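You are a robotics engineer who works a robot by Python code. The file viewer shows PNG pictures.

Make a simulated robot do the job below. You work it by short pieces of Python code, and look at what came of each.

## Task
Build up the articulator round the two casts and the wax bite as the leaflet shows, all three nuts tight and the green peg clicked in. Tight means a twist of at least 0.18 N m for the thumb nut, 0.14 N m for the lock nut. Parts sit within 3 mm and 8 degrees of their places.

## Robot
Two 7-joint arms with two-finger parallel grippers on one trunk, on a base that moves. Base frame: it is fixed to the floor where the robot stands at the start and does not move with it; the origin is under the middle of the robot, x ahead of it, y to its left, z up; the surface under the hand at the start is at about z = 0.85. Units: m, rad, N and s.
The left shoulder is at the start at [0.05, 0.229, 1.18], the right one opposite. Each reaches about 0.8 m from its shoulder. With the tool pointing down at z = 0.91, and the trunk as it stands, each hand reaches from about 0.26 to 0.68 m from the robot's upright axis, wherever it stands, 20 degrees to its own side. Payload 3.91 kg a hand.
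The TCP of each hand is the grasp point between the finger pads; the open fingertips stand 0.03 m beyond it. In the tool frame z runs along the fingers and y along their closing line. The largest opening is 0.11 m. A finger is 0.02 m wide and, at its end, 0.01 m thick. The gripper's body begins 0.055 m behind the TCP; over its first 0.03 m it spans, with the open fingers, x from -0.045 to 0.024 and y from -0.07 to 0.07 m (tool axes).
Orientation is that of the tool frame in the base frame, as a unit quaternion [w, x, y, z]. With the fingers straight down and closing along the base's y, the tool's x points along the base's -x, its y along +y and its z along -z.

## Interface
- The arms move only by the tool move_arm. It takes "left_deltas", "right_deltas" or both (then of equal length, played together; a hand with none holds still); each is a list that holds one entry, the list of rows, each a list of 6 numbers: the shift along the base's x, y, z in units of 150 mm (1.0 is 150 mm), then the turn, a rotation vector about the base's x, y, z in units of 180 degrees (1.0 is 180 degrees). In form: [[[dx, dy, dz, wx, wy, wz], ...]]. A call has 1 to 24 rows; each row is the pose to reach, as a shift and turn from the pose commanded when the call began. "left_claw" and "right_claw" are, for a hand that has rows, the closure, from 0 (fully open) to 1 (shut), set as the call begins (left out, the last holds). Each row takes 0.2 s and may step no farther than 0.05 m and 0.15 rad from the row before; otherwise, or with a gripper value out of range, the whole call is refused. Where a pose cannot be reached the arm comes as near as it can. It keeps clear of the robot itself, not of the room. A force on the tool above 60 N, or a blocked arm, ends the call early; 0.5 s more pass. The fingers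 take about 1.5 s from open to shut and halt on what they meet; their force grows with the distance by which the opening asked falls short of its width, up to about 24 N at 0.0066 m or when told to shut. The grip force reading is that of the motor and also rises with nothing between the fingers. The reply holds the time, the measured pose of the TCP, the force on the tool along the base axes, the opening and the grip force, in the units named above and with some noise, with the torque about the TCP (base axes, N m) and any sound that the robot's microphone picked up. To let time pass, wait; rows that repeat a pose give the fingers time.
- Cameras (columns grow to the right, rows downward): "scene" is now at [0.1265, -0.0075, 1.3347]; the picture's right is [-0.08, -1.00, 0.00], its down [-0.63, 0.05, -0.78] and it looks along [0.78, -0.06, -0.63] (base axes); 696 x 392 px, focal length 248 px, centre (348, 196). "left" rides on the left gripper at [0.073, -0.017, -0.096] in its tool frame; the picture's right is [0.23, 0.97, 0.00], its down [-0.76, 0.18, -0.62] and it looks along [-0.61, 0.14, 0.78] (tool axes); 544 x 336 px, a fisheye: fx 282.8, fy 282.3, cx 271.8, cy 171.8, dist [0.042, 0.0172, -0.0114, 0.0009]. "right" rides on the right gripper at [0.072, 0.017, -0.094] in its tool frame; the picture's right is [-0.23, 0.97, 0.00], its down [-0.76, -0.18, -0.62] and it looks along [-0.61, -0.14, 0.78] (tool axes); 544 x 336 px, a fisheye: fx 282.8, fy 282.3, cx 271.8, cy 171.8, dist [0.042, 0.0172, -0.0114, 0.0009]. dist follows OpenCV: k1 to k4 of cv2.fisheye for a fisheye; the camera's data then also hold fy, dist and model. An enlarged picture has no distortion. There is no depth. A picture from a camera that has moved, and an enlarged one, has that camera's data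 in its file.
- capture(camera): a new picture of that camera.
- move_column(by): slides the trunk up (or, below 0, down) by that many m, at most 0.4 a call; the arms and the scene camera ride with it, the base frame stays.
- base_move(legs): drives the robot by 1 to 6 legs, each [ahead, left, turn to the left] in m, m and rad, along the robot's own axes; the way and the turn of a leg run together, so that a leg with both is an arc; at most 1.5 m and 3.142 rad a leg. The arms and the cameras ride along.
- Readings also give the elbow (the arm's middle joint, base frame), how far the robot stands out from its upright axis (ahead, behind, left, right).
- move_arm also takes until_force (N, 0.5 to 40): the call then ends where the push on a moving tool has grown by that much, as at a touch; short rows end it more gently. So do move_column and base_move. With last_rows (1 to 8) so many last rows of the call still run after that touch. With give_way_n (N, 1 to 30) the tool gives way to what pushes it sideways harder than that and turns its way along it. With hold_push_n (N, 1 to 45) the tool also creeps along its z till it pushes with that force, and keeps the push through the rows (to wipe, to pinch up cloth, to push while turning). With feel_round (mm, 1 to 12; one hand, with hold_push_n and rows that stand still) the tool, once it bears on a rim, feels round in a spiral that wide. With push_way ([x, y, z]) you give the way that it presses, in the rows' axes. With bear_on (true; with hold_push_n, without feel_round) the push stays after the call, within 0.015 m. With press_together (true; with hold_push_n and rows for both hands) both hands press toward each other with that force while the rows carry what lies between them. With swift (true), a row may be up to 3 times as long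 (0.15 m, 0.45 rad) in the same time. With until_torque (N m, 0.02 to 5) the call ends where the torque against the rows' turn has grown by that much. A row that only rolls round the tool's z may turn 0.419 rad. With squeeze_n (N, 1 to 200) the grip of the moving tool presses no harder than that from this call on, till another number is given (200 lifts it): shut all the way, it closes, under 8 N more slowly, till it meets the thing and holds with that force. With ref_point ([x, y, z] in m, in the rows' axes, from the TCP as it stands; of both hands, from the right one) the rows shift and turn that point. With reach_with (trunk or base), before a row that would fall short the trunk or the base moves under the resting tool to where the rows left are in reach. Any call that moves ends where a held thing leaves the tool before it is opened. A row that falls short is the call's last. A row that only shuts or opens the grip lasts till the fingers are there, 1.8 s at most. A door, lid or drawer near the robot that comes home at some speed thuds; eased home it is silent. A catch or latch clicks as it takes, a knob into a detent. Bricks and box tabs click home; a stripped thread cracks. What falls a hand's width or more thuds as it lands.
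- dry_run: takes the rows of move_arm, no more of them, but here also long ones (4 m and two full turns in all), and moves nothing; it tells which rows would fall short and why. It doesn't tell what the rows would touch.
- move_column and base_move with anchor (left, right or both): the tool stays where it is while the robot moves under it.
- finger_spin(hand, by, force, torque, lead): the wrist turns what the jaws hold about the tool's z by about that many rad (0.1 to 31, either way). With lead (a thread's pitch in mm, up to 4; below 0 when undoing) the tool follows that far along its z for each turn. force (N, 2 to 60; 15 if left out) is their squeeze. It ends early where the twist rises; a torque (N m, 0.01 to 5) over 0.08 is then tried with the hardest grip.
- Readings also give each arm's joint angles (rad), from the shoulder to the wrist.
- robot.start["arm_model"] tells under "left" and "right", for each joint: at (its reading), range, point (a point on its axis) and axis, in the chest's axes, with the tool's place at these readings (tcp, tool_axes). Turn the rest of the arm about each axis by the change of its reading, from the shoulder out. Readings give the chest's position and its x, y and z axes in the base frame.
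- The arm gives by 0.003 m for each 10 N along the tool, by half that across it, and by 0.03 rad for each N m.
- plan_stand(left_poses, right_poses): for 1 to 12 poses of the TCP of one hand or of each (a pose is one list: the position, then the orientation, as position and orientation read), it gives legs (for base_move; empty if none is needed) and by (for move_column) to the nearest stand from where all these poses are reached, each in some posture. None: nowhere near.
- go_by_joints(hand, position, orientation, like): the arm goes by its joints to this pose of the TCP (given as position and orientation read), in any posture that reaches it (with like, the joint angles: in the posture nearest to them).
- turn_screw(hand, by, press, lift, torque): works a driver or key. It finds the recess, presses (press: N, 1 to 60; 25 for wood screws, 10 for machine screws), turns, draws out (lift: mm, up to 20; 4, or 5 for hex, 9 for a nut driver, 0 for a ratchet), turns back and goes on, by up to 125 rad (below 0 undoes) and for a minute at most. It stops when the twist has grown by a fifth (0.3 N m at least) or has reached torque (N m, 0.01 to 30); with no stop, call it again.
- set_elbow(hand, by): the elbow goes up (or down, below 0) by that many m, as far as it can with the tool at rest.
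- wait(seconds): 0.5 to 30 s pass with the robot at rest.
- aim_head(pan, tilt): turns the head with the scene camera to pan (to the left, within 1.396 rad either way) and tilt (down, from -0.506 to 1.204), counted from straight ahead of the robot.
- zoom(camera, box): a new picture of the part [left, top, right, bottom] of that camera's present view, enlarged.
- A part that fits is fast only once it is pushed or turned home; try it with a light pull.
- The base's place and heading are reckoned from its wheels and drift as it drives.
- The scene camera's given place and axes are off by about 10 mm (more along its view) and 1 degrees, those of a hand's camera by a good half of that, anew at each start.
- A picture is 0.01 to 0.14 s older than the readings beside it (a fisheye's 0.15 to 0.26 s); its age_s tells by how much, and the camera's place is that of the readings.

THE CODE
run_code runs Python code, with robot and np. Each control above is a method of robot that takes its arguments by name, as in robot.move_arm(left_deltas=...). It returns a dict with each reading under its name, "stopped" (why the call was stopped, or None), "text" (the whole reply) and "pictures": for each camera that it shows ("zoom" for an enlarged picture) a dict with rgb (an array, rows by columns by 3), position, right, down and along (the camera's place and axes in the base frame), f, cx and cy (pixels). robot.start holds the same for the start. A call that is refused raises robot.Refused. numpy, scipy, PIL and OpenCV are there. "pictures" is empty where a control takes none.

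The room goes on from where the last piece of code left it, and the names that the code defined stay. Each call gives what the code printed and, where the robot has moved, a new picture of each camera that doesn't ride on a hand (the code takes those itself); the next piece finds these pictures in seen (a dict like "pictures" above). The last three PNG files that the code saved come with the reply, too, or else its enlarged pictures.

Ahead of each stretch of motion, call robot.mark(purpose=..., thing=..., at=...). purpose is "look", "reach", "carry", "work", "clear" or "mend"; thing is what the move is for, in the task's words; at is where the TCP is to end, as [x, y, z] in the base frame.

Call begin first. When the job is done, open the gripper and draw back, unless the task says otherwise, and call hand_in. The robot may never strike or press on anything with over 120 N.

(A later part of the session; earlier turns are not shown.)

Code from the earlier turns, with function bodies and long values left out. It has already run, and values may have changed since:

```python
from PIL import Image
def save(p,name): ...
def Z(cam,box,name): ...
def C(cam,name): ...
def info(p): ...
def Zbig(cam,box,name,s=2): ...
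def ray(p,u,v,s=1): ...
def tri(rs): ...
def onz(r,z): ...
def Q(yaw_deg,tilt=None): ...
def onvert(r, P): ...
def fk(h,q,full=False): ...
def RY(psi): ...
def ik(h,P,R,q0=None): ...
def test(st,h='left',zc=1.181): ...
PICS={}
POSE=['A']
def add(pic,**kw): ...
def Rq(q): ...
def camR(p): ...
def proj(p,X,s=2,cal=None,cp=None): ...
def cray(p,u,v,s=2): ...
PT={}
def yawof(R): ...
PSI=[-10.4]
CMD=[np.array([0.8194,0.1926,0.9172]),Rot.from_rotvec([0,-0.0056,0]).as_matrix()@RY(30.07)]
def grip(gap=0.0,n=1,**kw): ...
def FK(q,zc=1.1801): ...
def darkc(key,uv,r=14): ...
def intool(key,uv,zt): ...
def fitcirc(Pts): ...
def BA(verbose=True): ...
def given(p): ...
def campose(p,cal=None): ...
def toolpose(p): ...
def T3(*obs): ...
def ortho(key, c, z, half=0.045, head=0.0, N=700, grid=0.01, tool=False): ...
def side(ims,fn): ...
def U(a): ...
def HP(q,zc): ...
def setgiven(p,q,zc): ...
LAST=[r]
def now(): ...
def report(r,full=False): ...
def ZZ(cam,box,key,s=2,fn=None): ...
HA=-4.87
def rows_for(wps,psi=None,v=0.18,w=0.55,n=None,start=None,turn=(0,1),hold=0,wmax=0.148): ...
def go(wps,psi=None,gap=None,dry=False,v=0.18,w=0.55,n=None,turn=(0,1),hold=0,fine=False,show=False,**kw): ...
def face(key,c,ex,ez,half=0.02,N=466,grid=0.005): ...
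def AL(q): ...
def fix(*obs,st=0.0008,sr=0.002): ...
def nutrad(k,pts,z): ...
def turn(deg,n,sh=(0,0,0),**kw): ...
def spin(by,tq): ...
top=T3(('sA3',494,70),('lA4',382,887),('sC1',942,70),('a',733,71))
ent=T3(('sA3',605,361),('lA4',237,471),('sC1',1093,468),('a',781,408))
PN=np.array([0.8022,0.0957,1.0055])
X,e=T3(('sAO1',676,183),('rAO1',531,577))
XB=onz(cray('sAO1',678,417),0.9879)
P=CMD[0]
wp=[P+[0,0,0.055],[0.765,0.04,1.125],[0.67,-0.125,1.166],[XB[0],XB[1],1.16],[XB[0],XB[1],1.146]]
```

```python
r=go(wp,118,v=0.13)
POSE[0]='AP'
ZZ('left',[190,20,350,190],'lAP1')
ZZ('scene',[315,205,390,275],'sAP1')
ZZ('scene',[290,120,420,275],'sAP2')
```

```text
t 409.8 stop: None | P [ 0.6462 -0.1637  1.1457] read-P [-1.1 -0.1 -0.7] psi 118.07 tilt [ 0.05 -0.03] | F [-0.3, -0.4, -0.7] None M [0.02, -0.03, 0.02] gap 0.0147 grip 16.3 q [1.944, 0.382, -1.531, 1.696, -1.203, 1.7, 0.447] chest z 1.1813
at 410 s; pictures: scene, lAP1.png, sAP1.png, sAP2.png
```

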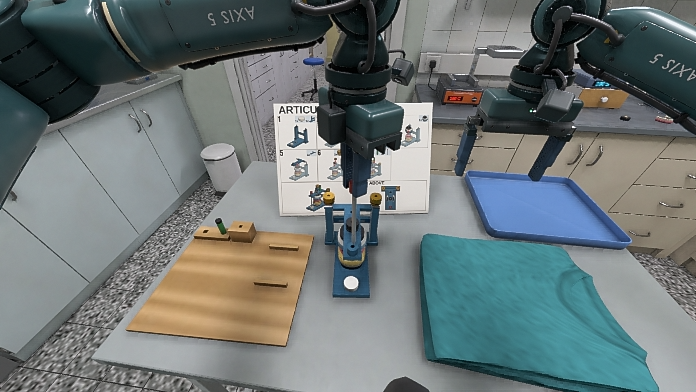

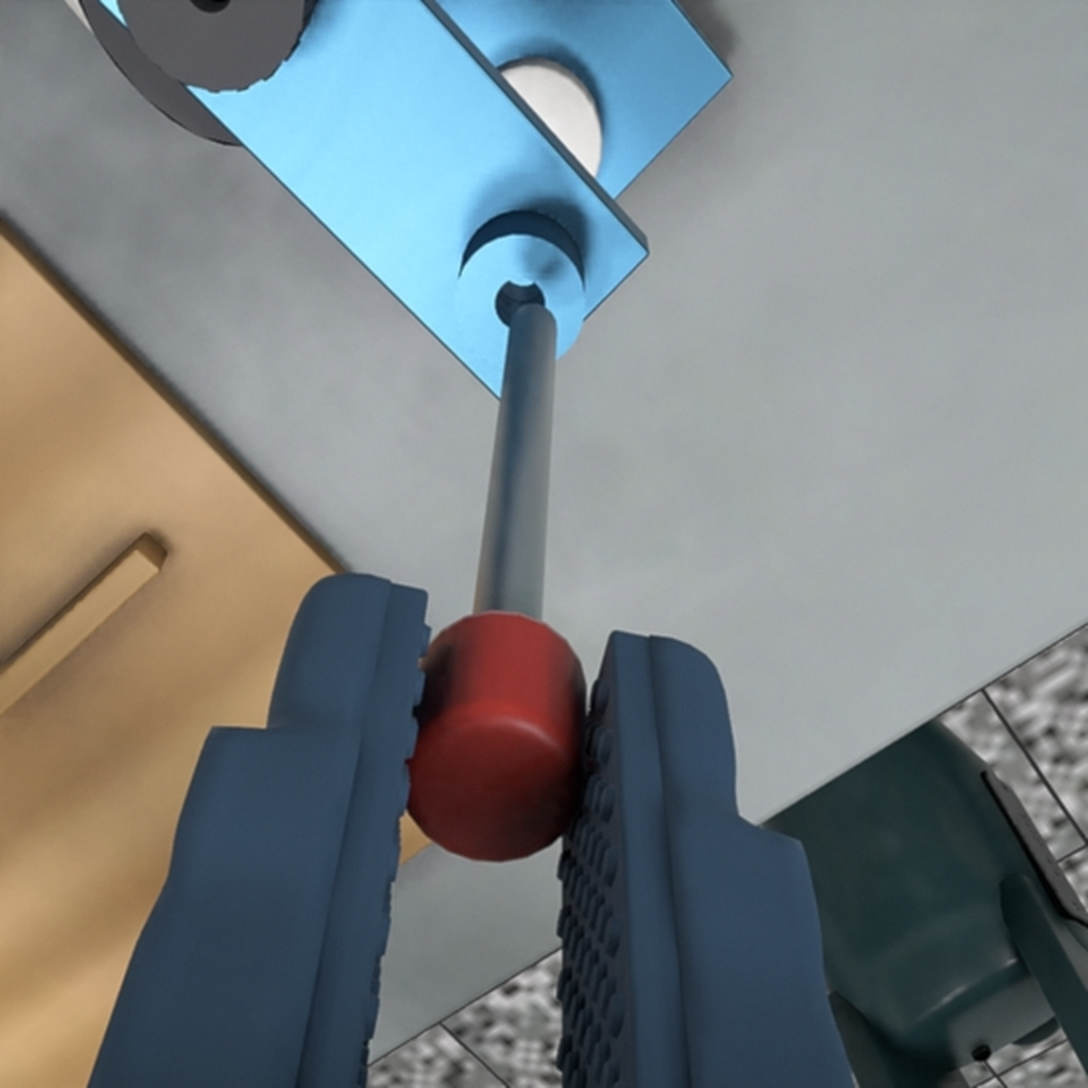

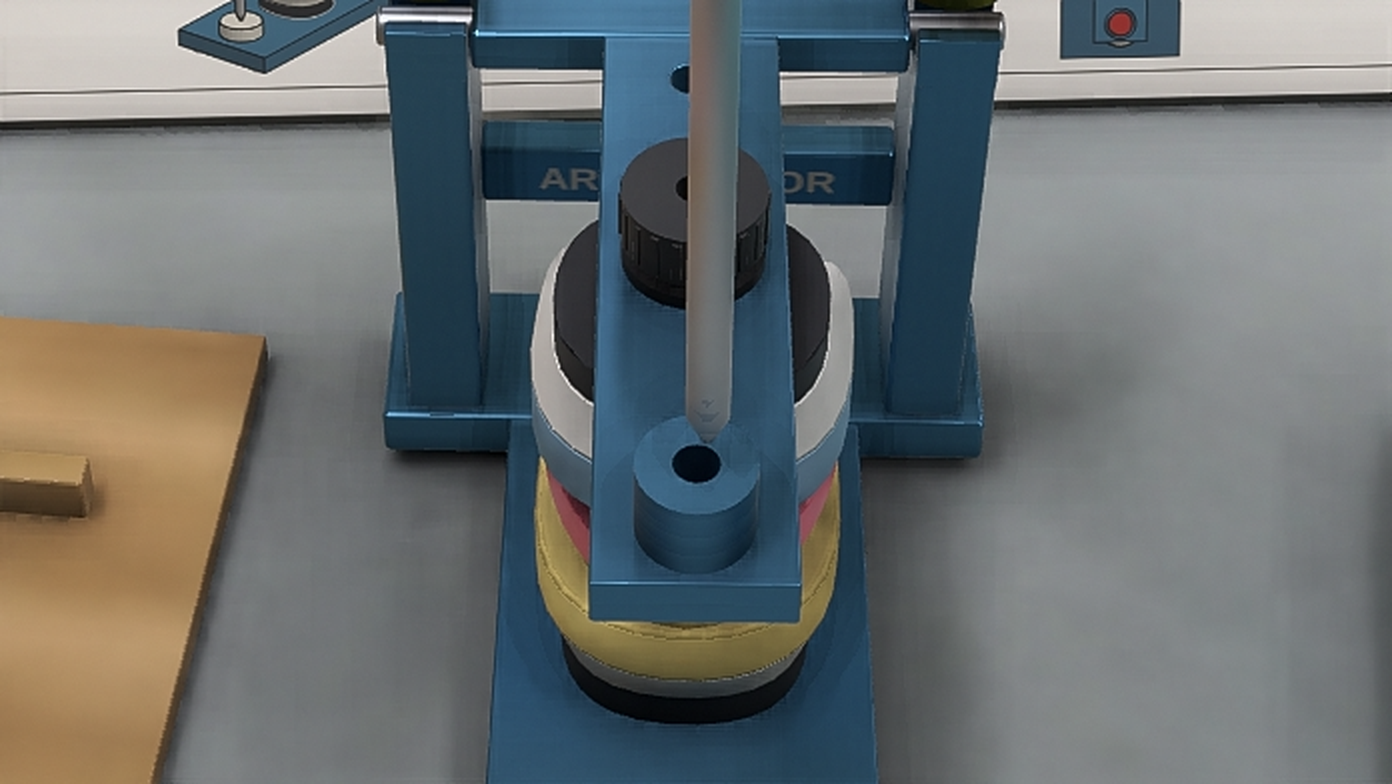

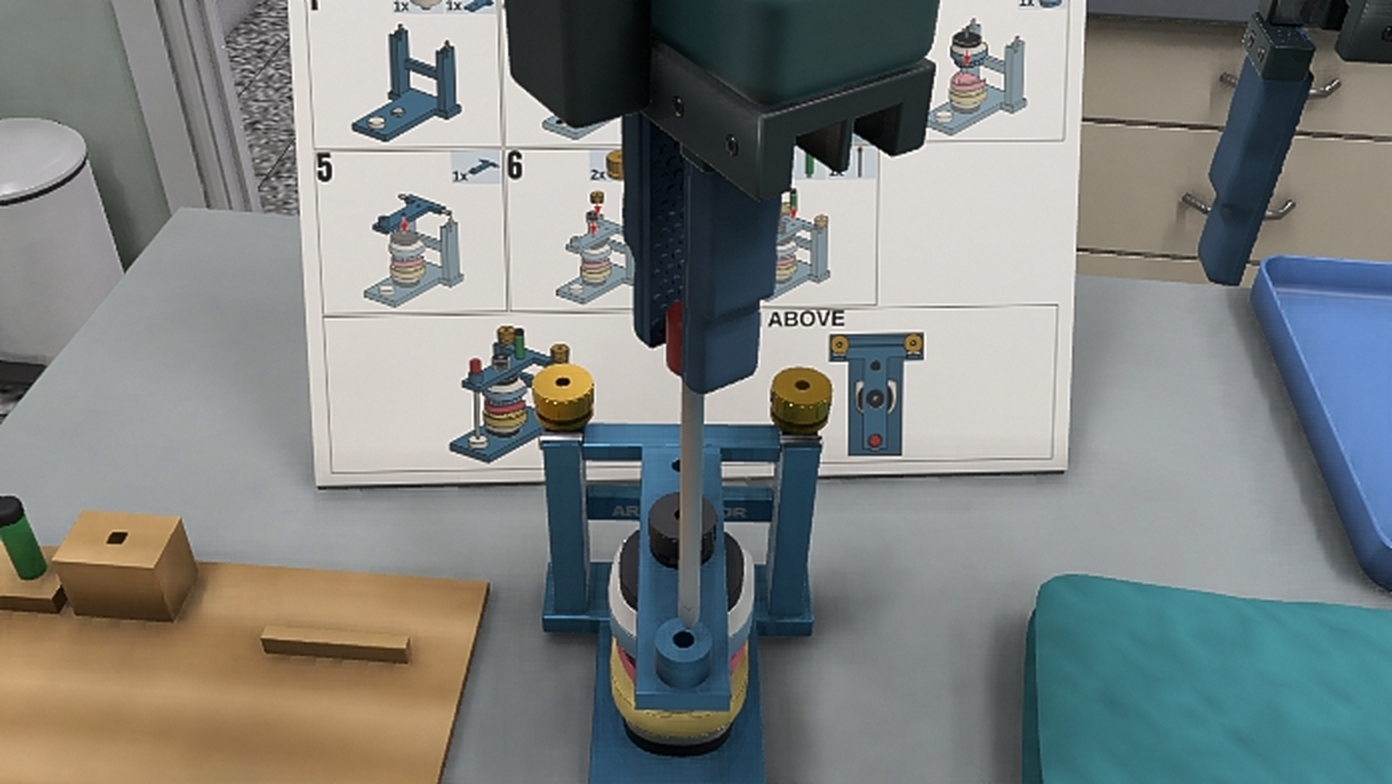

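```python
fix(('lAP1','boss',(519,304)),('lAP1','bFR',(732,73)),st=0.0007,sr=0.0015)
fix(('sAP1','boss',(696,464)),('sAP1','cFL',(385,413)),('sAP1','cFR',(983,423)),st=0.0003,sr=0.0006)
def plane(k,u1,u2):
    o,d1=cray(k,*u1); _,d2=cray(k,*u2); n=np.cross(d1,d2); n/=np.linalg.norm(n); return n,n@o
def axis_at(pl1,pl2,z):
    A=np.array([pl1[0][:2],pl2[0][:2]]); b=[pl1[1]-pl1[0][2]*z,pl2[1]-pl2[0][2]*z]; return np.r_[np.linalg.solve(A,b),z]
def edges(k,v,u0,u1):
    im=np.asarray(Image.open(k+'.png').convert('RGB')).astype(float); row=im[v-2:v+3,u0:u1].mean(0); g=np.abs(np.diff(row,axis=0)).sum(1); mid=len(g)//2
    return u0+np.argmax(g[:mid])+0.5,u0+mid+np.argmax(g[mid:])+0.5
e1=edges('lAP1',335,490,575); e2=edges('lAP1',595,460,560); e3=edges('sAP1',390,675,745); e4=edges('sAP1',110,675,755); print(e1,e2,e3,e4)
p1=plane('lAP1',(np.mean(e1),335),(np.mean(e2),595)); p2=plane('sAP1',(np.mean(e3),390),(np.mean(e4),110))
for z in (0.988,1.0,1.05,1.11): print(z,AL(axis_at(p1,p2,z)))
print(AL(PT['boss']),AL(now()[0]))
o,d=cray('sAP1',708,442); t=(p1[1]-p1[0]@o)/(p1[0]@d); print('tip',AL(o+t*d))
```

```text
AP_left [-0.3 -0.8 -0.3 -0.3  0.8  0.8] before [ 6.7 -4.   5.9 -0.4] after [ 0.2 -1.3  0.4  1.3]
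AP_scene [ 0.1  0.   0.  -0.1 -0.1 -0. ] before [-0.6 -1.5  0.3  1.  -1.2  0.4] after [-0.1 -1.3  0.7  1.1 -0.8  0.4]
(np.float64(507.5), np.float64(556.5)) (np.float64(474.5), np.float64(542.5)) (np.float64(685.5), np.float64(731.5)) (np.float64(687.5), np.float64(737.5))
0.988 [-61.4  -2.2 988. ]
1.0 [ -61.3   -2.  1000. ]
1.05 [ -60.8   -1.5 1050. ]
1.11 [ -60.3   -0.8 1110. ]
[-59.8  -0.3 987.9] [ -59.3   -0.7 1145.7]
tip [-61.3  -2.1 994.8]
at 410 s; pictures: none, as the robot has not moved
```

```python
P=now()[0]
def sh(a,l,z): q=P+a*1e-3*U(HA)+l*1e-3*U(HA+90); q[2]=z; return q
r=go([sh(1.6,1.9,1.142),sh(1.5,1.75,1.125),sh(0.45,0.45,1.0205)],118,fine=True,n=22,until_force=5)
POSE[0]='AQ'
ZZ('scene',[315,215,390,300],'sAQ1')
ZZ('left',[190,20,350,190],'lAQ1')
ZZ('right',[395,0,544,130],'rAQ1')
print(AL(now()[0]))
```

```text
t 416.3 stop: stopped in row 22 (left hand): the force on the tool changed by as much as was asked; the commanded pose now lies on the row's line, as far along as the tool got | P [ 0.6466 -0.1627  1.0252] read-P [-0.4 -0.3 -0.4] psi 118.04 tilt [0.12 0.  ] | F [0.4, 0.5, 0.7] None M [-0.01, -0.02, 0.0] gap 0.015 grip 16.7 q [1.758, 0.407, -1.682, 1.82, -1.415, 1.494, 0.499] chest z 1.1827
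[ -59.     0.2 1025.2]
at 416 s; pictures: scene, sAQ1.png, lAQ1.png, rAQ1.png
```

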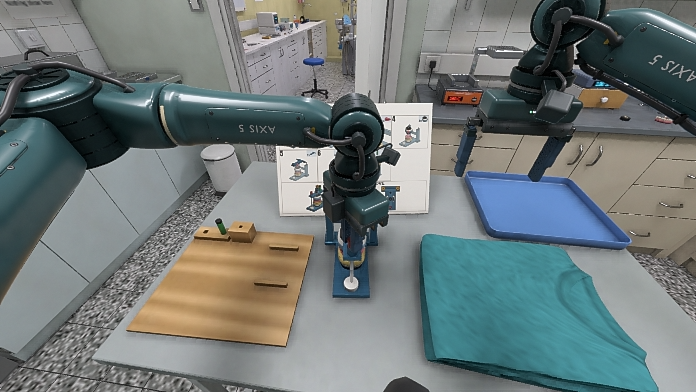

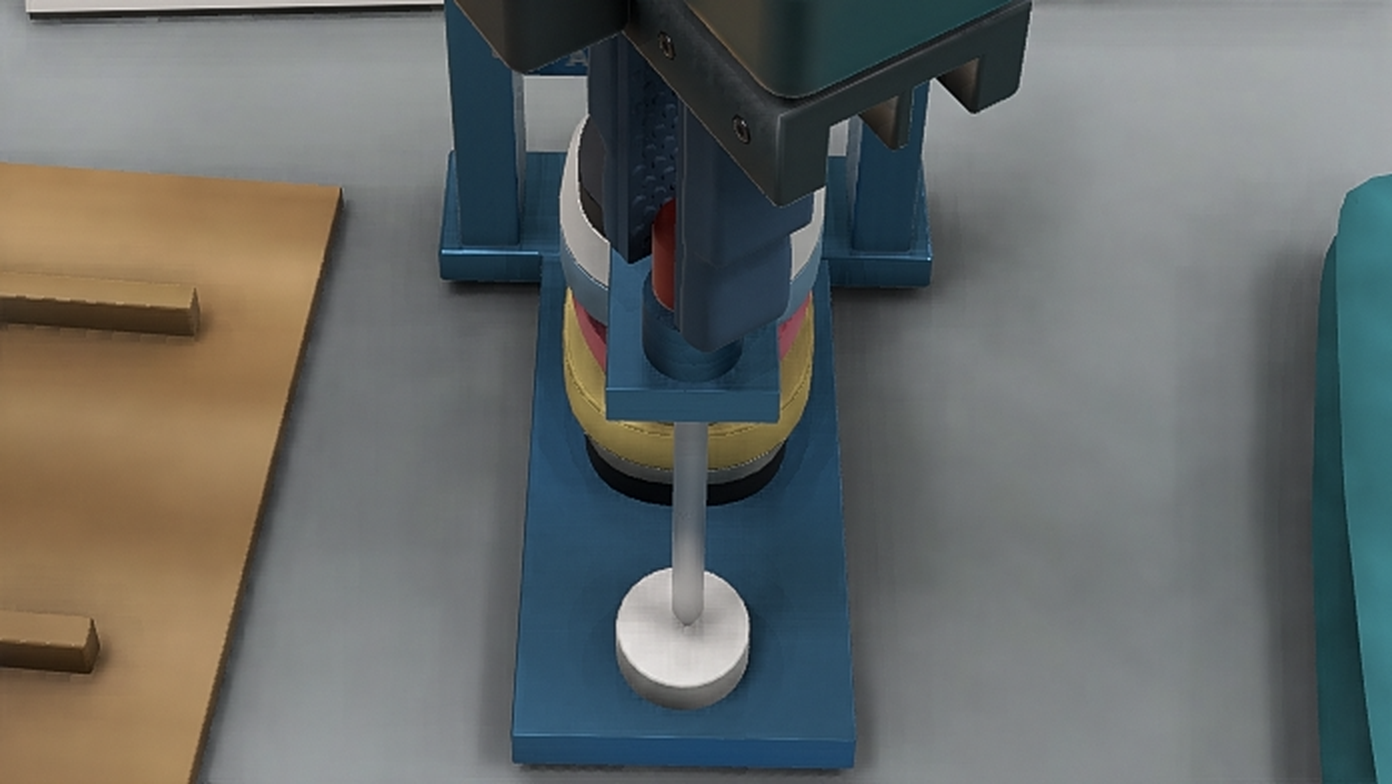

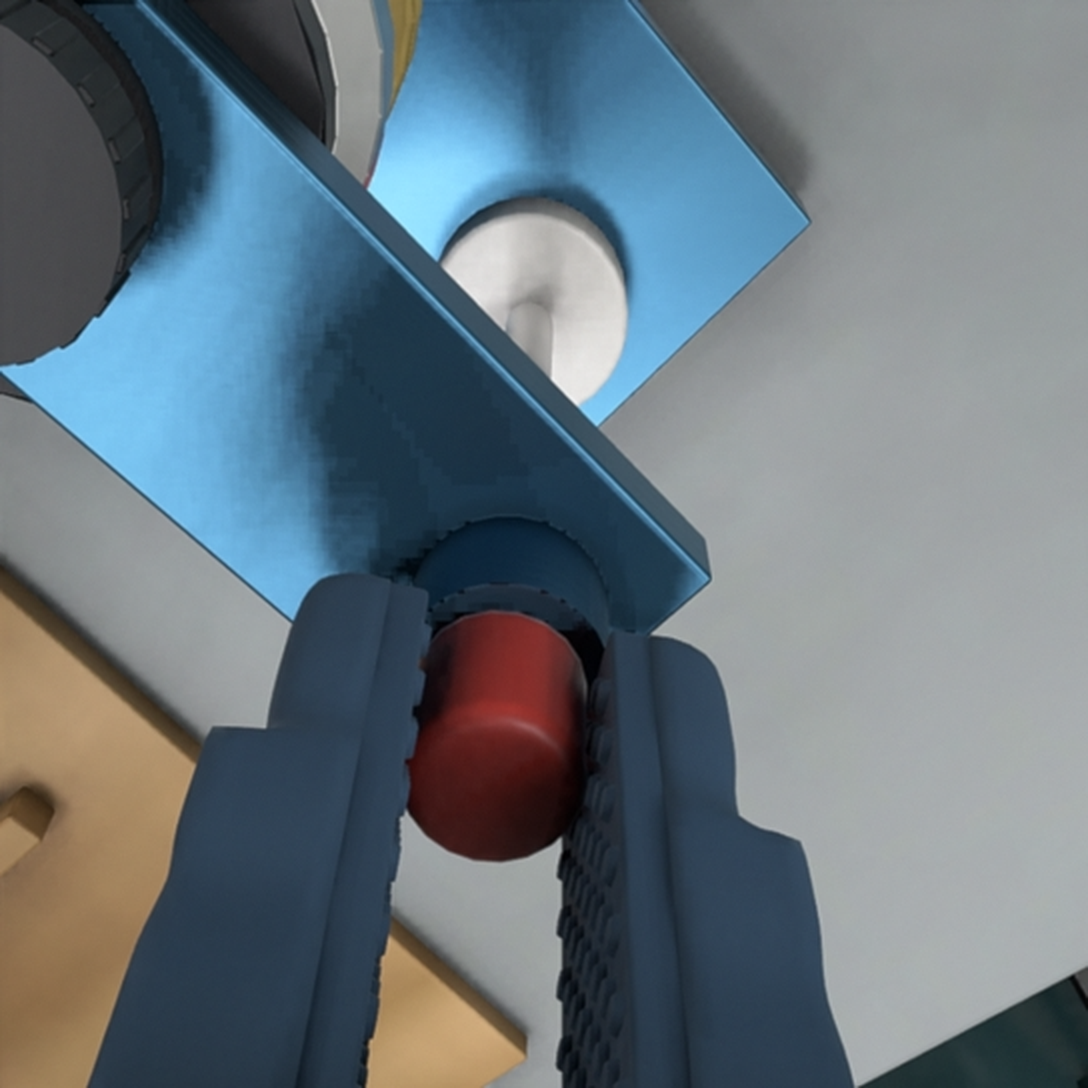

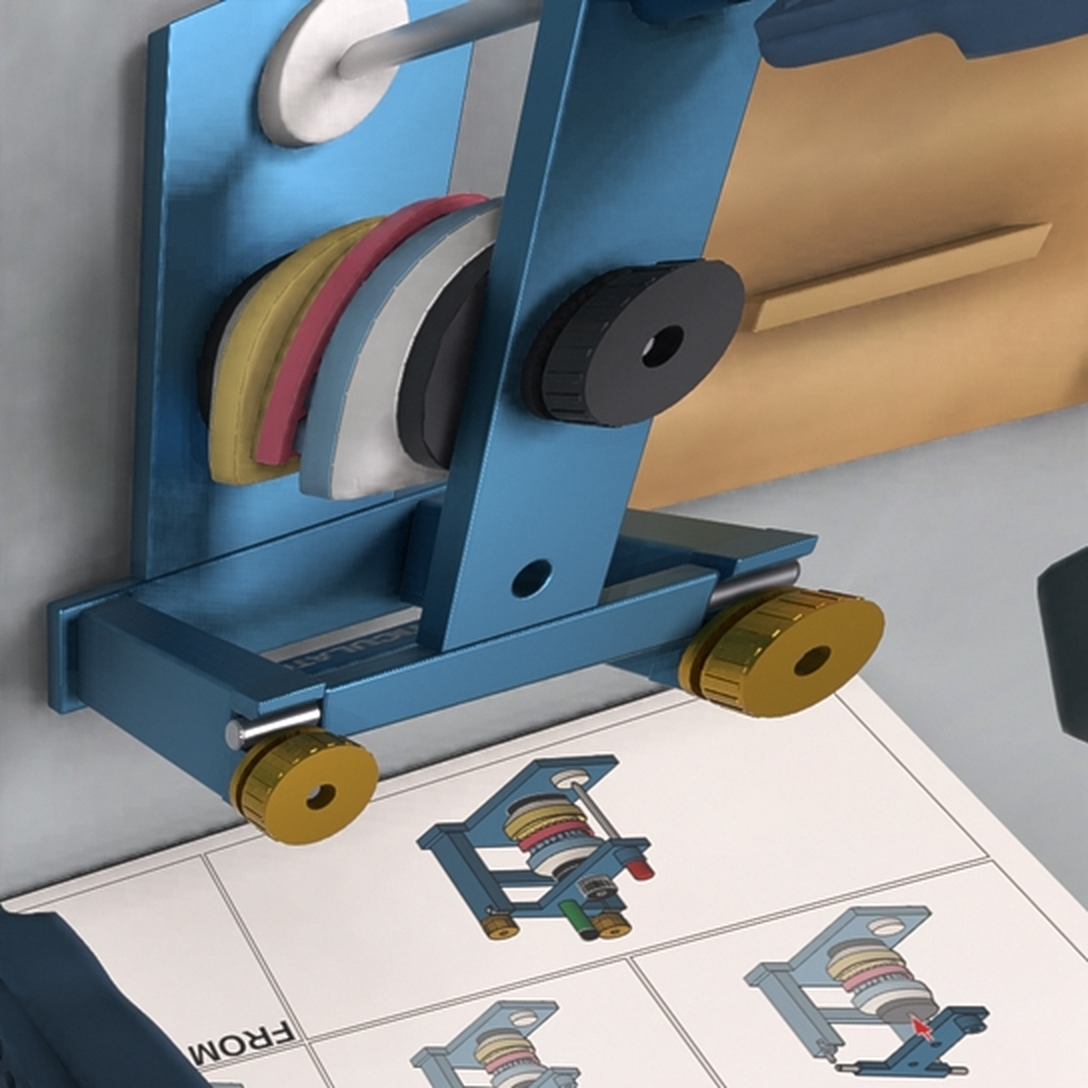

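```python
print(CMD, PSI, now())
print({k:np.round(v,4) for k,v in PT.items()})
POSE[0]='AR'
ZZ('scene',[310,185,400,300],'sAR')
ZZ('left',[130,0,410,225],'lAR')
print(robot.start.keys())
```

```text
[array([ 0.6466, -0.1627,  1.0252]), array([[ 0.4695, -0.8829,  0.    ],
       [-0.8829, -0.4695,  0.    ],
       [-0.    ,  0.    , -1.    ]])] [np.float64(118.0443910600263)] (array([ 0.6466, -0.1627,  1.0252]), array([[ 0.4702, -0.8826,  0.0022],
       [-0.8826, -0.4702,  0.    ],
       [ 0.001 , -0.0019, -1.    ]]))
{'bFL': array([ 0.6273, -0.1233,  0.8634]), 'bFR': array([ 0.6207, -0.1985,  0.8635]), 'bdFR': array([ 0.7975, -0.0797,  0.8556]), 'bdNL': array([0.5889, 0.2571, 0.8555]), 'black': array([0.6609, 0.2113, 0.8729]), 'blkFR': array([0.8133, 0.0678, 0.8956]), 'blkNL': array([0.7883, 0.1219, 0.8956]), 'blkNR': array([0.7805, 0.073 , 0.8954]), 'brass1': array([0.6115, 0.2129, 0.8732]), 'brass2': array([0.6117, 0.0737, 0.8728]), 'cFL': array([ 0.7659, -0.1075,  0.8633]), 'cFR': array([ 0.7547, -0.2378,  0.8633]), 'green': array([0.809 , 0.1451, 0.9122]), 'hole': array([ 0.6456, -0.1629,  0.8638]), 'key': array([ 0.7048, -0.1678,  0.8698]), 'pLi': array([ 0.7654, -0.1284,  0.9741]), 'pLo': array([ 0.7667, -0.1132,  0.9741]), 'pRi': array([ 0.7583, -0.217 ,  0.9739]), 'pRo': array([ 0.7563, -0.2322,  0.9742]), 'red': array([0.8029, 0.0961, 0.9888]), 'stL': array([ 0.7872, -0.1227,  0.9874]), 'stR': array([ 0.7783, -0.2263,  0.9874]), 'studtop': array([0.6225, 0.1361, 0.9254]), 'uaF': array([0.6538, 0.007 , 0.8929]), 'uaM': array([ 0.7132, -0.0025,  0.8778]), 'uaNL': array([0.6449, 0.0254, 0.8774]), 'uaNR': array([ 0.6394, -0.0081,  0.8778]), 'uaR': array([ 0.7586, -0.0098,  0.8778]), 'waxL': array([0.5812, 0.0484, 0.8513]), 'wbNL': array([0.8044, 0.2184, 0.8666]),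 'white': array([0.8169, 0.1929, 0.8764]), 'm2F': array([0.755 , 0.1595, 0.903 ]), 'm2N': array([0.7177, 0.1476, 0.9027]), 'mF': array([0.7591, 0.151 , 0.9025]), 'mN': array([0.7191, 0.138 , 0.9029]), 'nutL': array([ 0.7875, -0.1227,  0.9916]), 'hR': array([ 0.7513, -0.1719,  0.973 ]), 'pRb_i': array([ 0.7891, -0.2198,  0.9741]), 'pRb_o': array([ 0.7878, -0.2352,  0.9741]), 'nutR': array([ 0.7787, -0.2265,  0.9914]), 'boss': array([ 0.6458, -0.1632,  0.9879]), 'nutB': array([ 0.7048, -0.1682,  0.99  ])}
dict_keys(['stopped', 'text', 'time', 'left_position', 'left_orientation', 'left_wrist_force', 'left_moment', 'left_finger_gap', 'left_gripper_force', 'left_joint angles', 'left_elbow', 'right_position', 'right_orientation', 'right_wrist_force', 'right_moment', 'right_finger_gap', 'right_gripper_force', 'right_joint angles', 'right_elbow', 'trunk travel left (down, up)', 'robot x, y, heading', 'stands out', 'chest position', 'chest axes', 'head pan, tilt', 'pictures', 'arm_model'])
at 416 s; pictures: sAR.png, lAR.png
```

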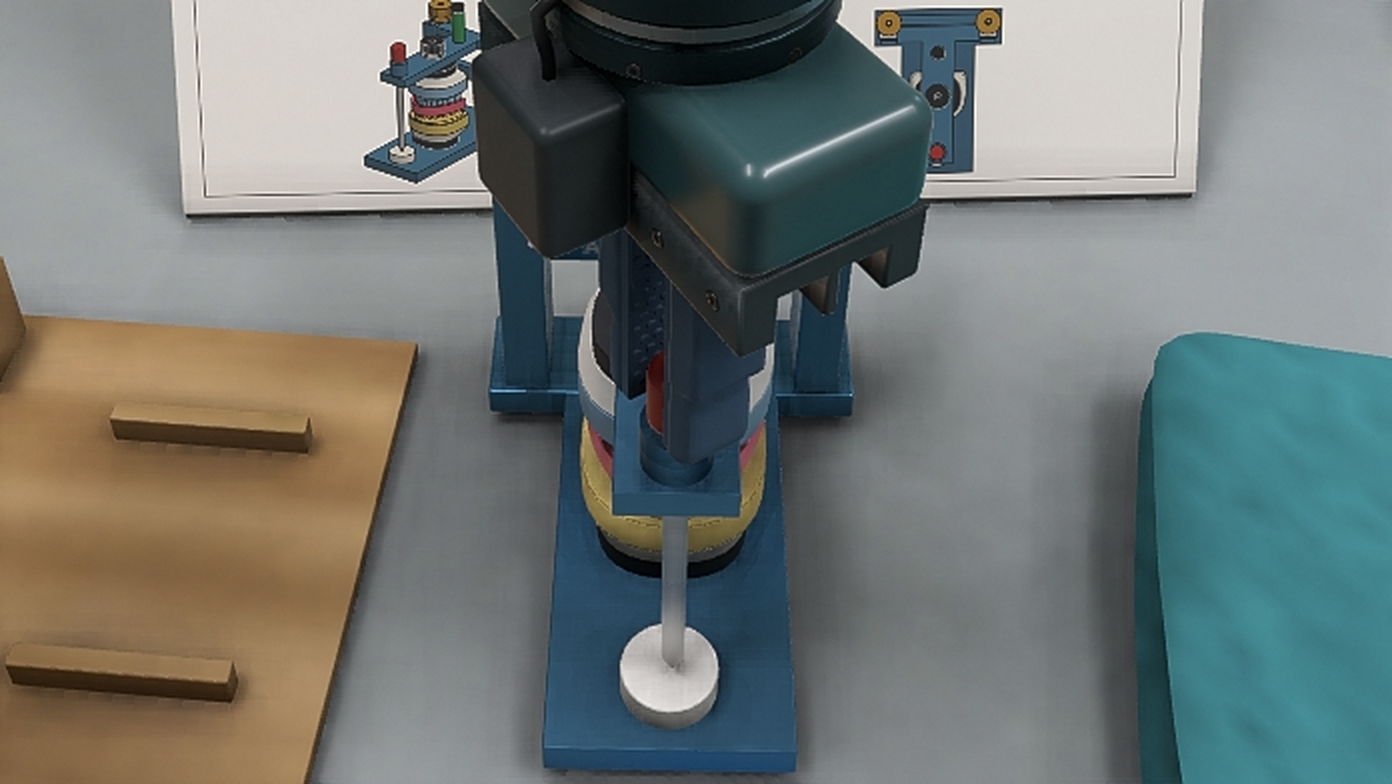

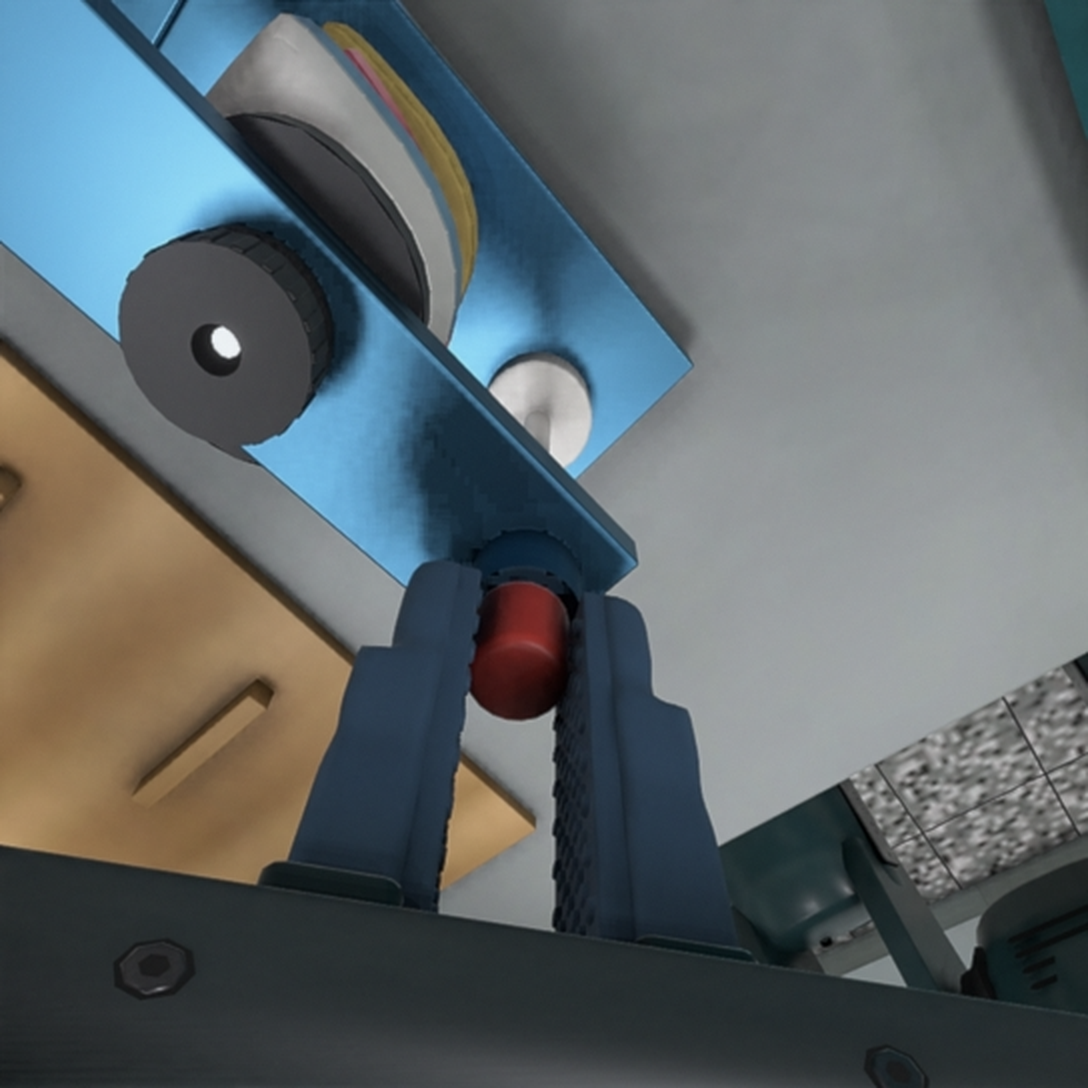

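```python
print(LAST[0]['robot x, y, heading'], LAST[0]['chest position'])
go([[0.6466,-0.1627,1.065],[0.69,-0.08,1.075],[0.79,0.11,1.01],[0.8100,0.1452,0.972]],psi=100,dry=True,show=True)
ZZ('scene',[205,185,275,248],'sAR2')
```

```text
[0.2358, -0.1309, -0.186] [0.2375, -0.1299, 1.1827]
14 every row is in reach
[ 0.647 -0.163  1.032] 118
[ 0.647 -0.163  1.05 ] 116
[ 0.647 -0.162  1.066] 115
[ 0.659 -0.139  1.072] 113
[ 0.679 -0.1    1.075] 112
[ 0.698 -0.064  1.074] 111
[ 0.718 -0.026  1.067] 109
[0.739 0.014 1.055] 108
[0.76  0.054 1.04 ] 106
[0.778 0.089 1.023] 105
[0.793 0.115 1.006] 103
[0.803 0.133 0.988] 102
[0.808 0.142 0.976] 100
[0.81  0.145 0.972] 100
at 416 s; pictures: scene, sAR2.png
```

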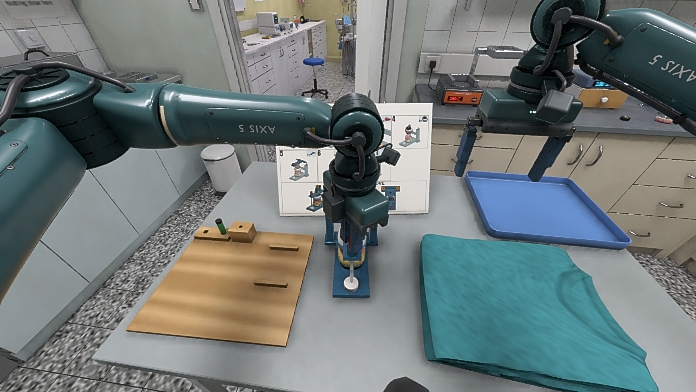

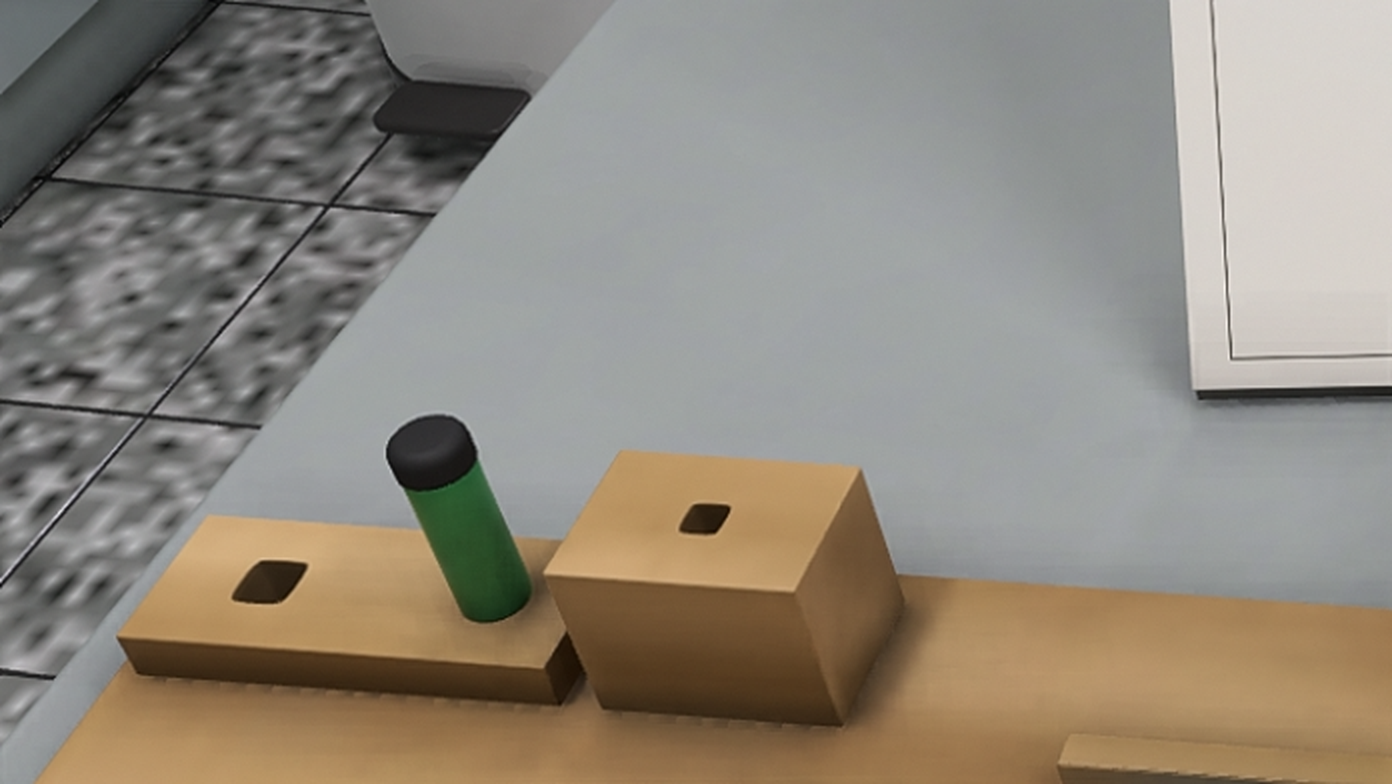

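```python
robot.mark(purpose='clear',thing='red pin',at=[0.6466,-0.1627,1.065])
grip(0.036)
robot.mark(purpose='reach',thing='green peg',at=[0.8100,0.1452,0.9235])
r=go([[0.6466,-0.1627,1.065],[0.69,-0.08,1.075],[0.79,0.11,1.01],[0.8100,0.1452,0.962]],psi=92)
POSE[0]='AS'
ZZ('left',[190,50,350,200],'lAS')
ZZ('scene',[205,165,290,248],'sAS')
ZZ('scene',[310,185,400,300],'sAS2')
```

```text
t 416.8 stop: None | P [ 0.6466 -0.1627  1.0253] read-P [-0.5 -0.2 -0.6] psi 118.04 tilt [0.12 0.  ] | F [-0.3, -1.3, -0.5] [0.24, 0.12, 0.44] M [0.04, 0.01, 0.01] gap 0.0355 grip 0.2 q [1.758, 0.407, -1.682, 1.82, -1.415, 1.494, 0.499] chest z 1.1828
t 419.9 stop: None | P [0.8095 0.1455 0.9617] read-P [-0.4 -0.1  1.1] psi 91.90 tilt [-0.28  0.09] | F [-1.1, 0.6, -0.2] None M [-0.01, 0.02, 0.0] gap 0.0355 grip 0.0 q [1.621, 0.998, -1.738, 1.426, -1.524, 1.456, -0.932] chest z 1.1806
at 420 s; pictures: scene, lAS.png, sAS.png, sAS2.png
```

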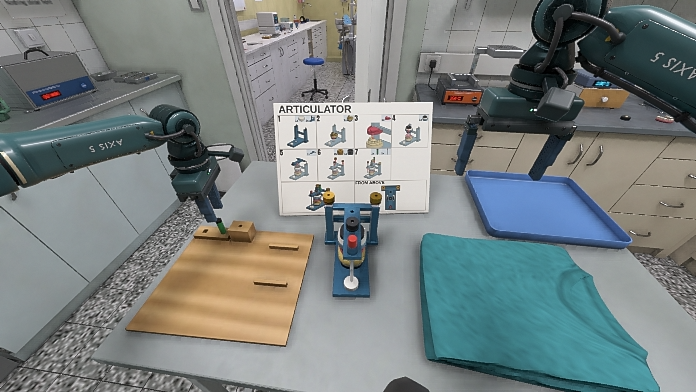

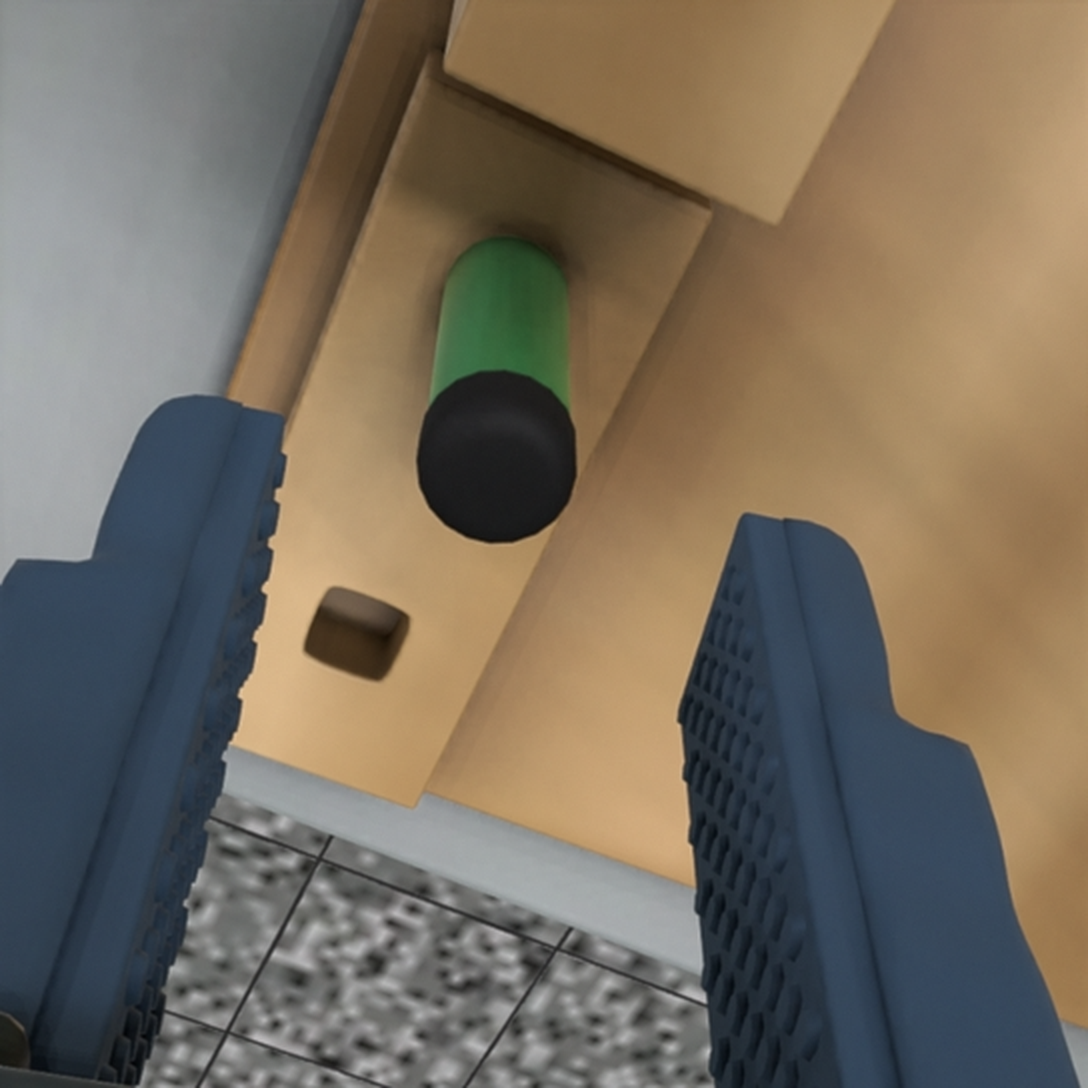

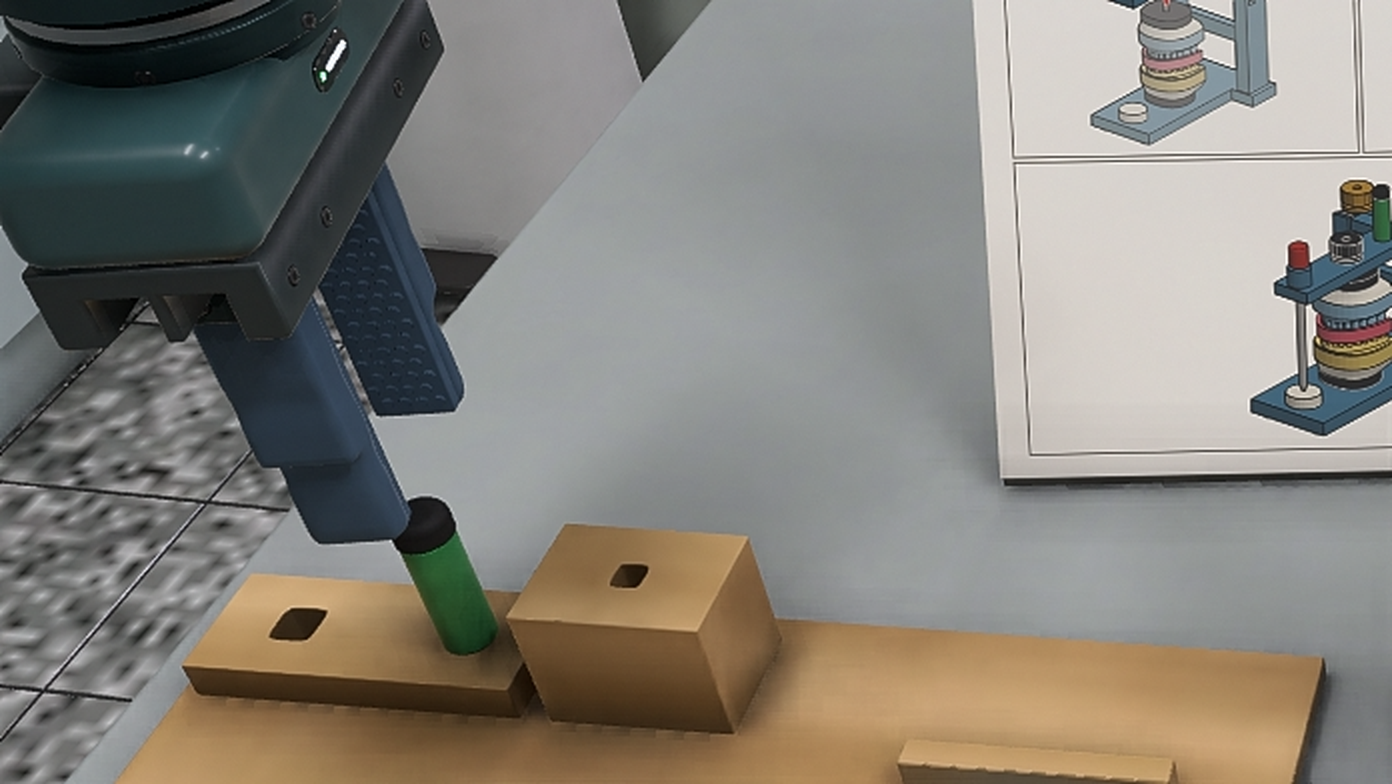

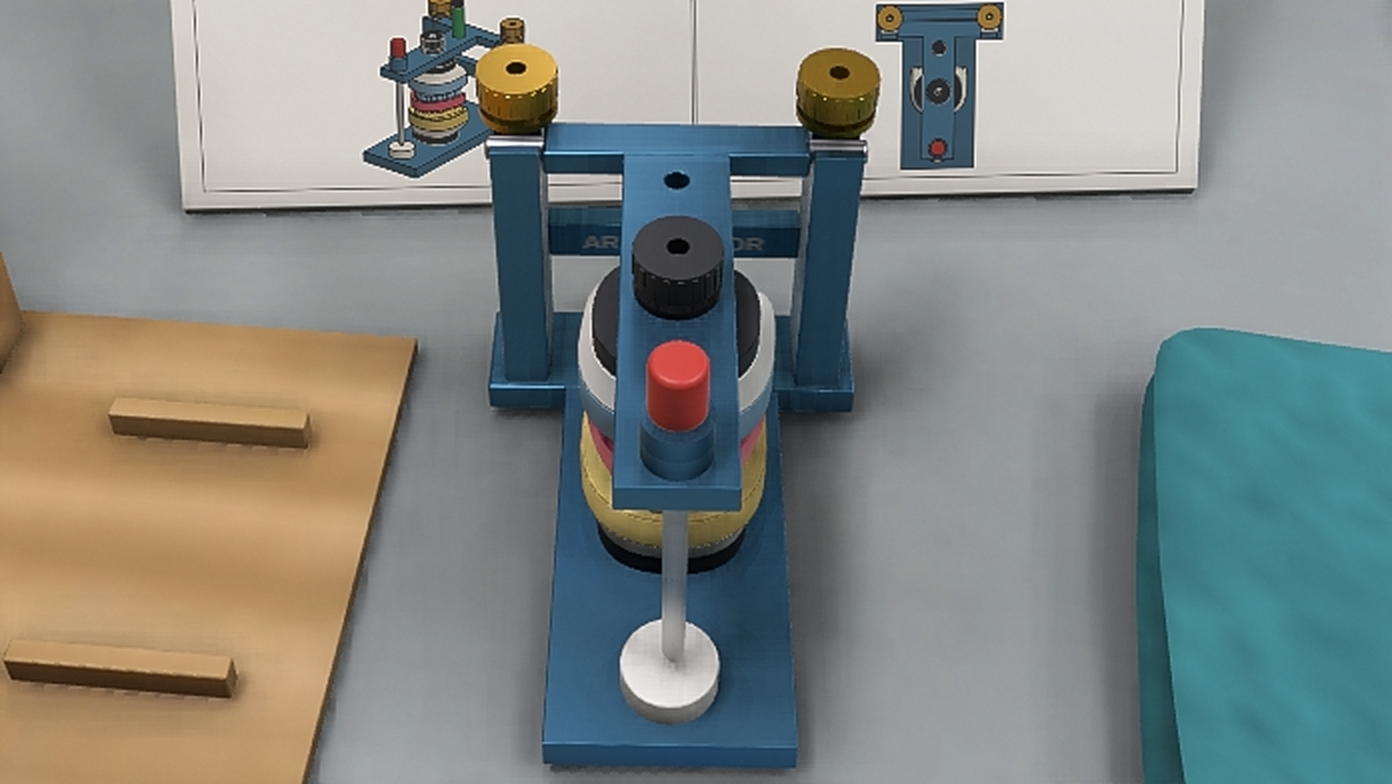

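```python
print(onz(cray('lAS',497,472),0.912))
print(proj(PICS['lAS'],np.array([0.81,0.1452,0.912])),proj(PICS['lAS'],np.array([0.81,0.1452,0.8667])))
print(onz(cray('sAS2',676,180),0.973), proj(PICS['sAS2'],PT['hR']))
ZZ('scene',[350,143,400,185],'leaf7')
ZZ('scene',[295,178,345,215],'leafF')
```

```text
[0.8094 0.1464 0.912 ]
[493.4883 458.7962] [504.3596 277.7791]
[ 0.7517 -0.1718  0.973 ] [676.5737 180.7821]
at 420 s; pictures: leaf7.png, leafF.png
```

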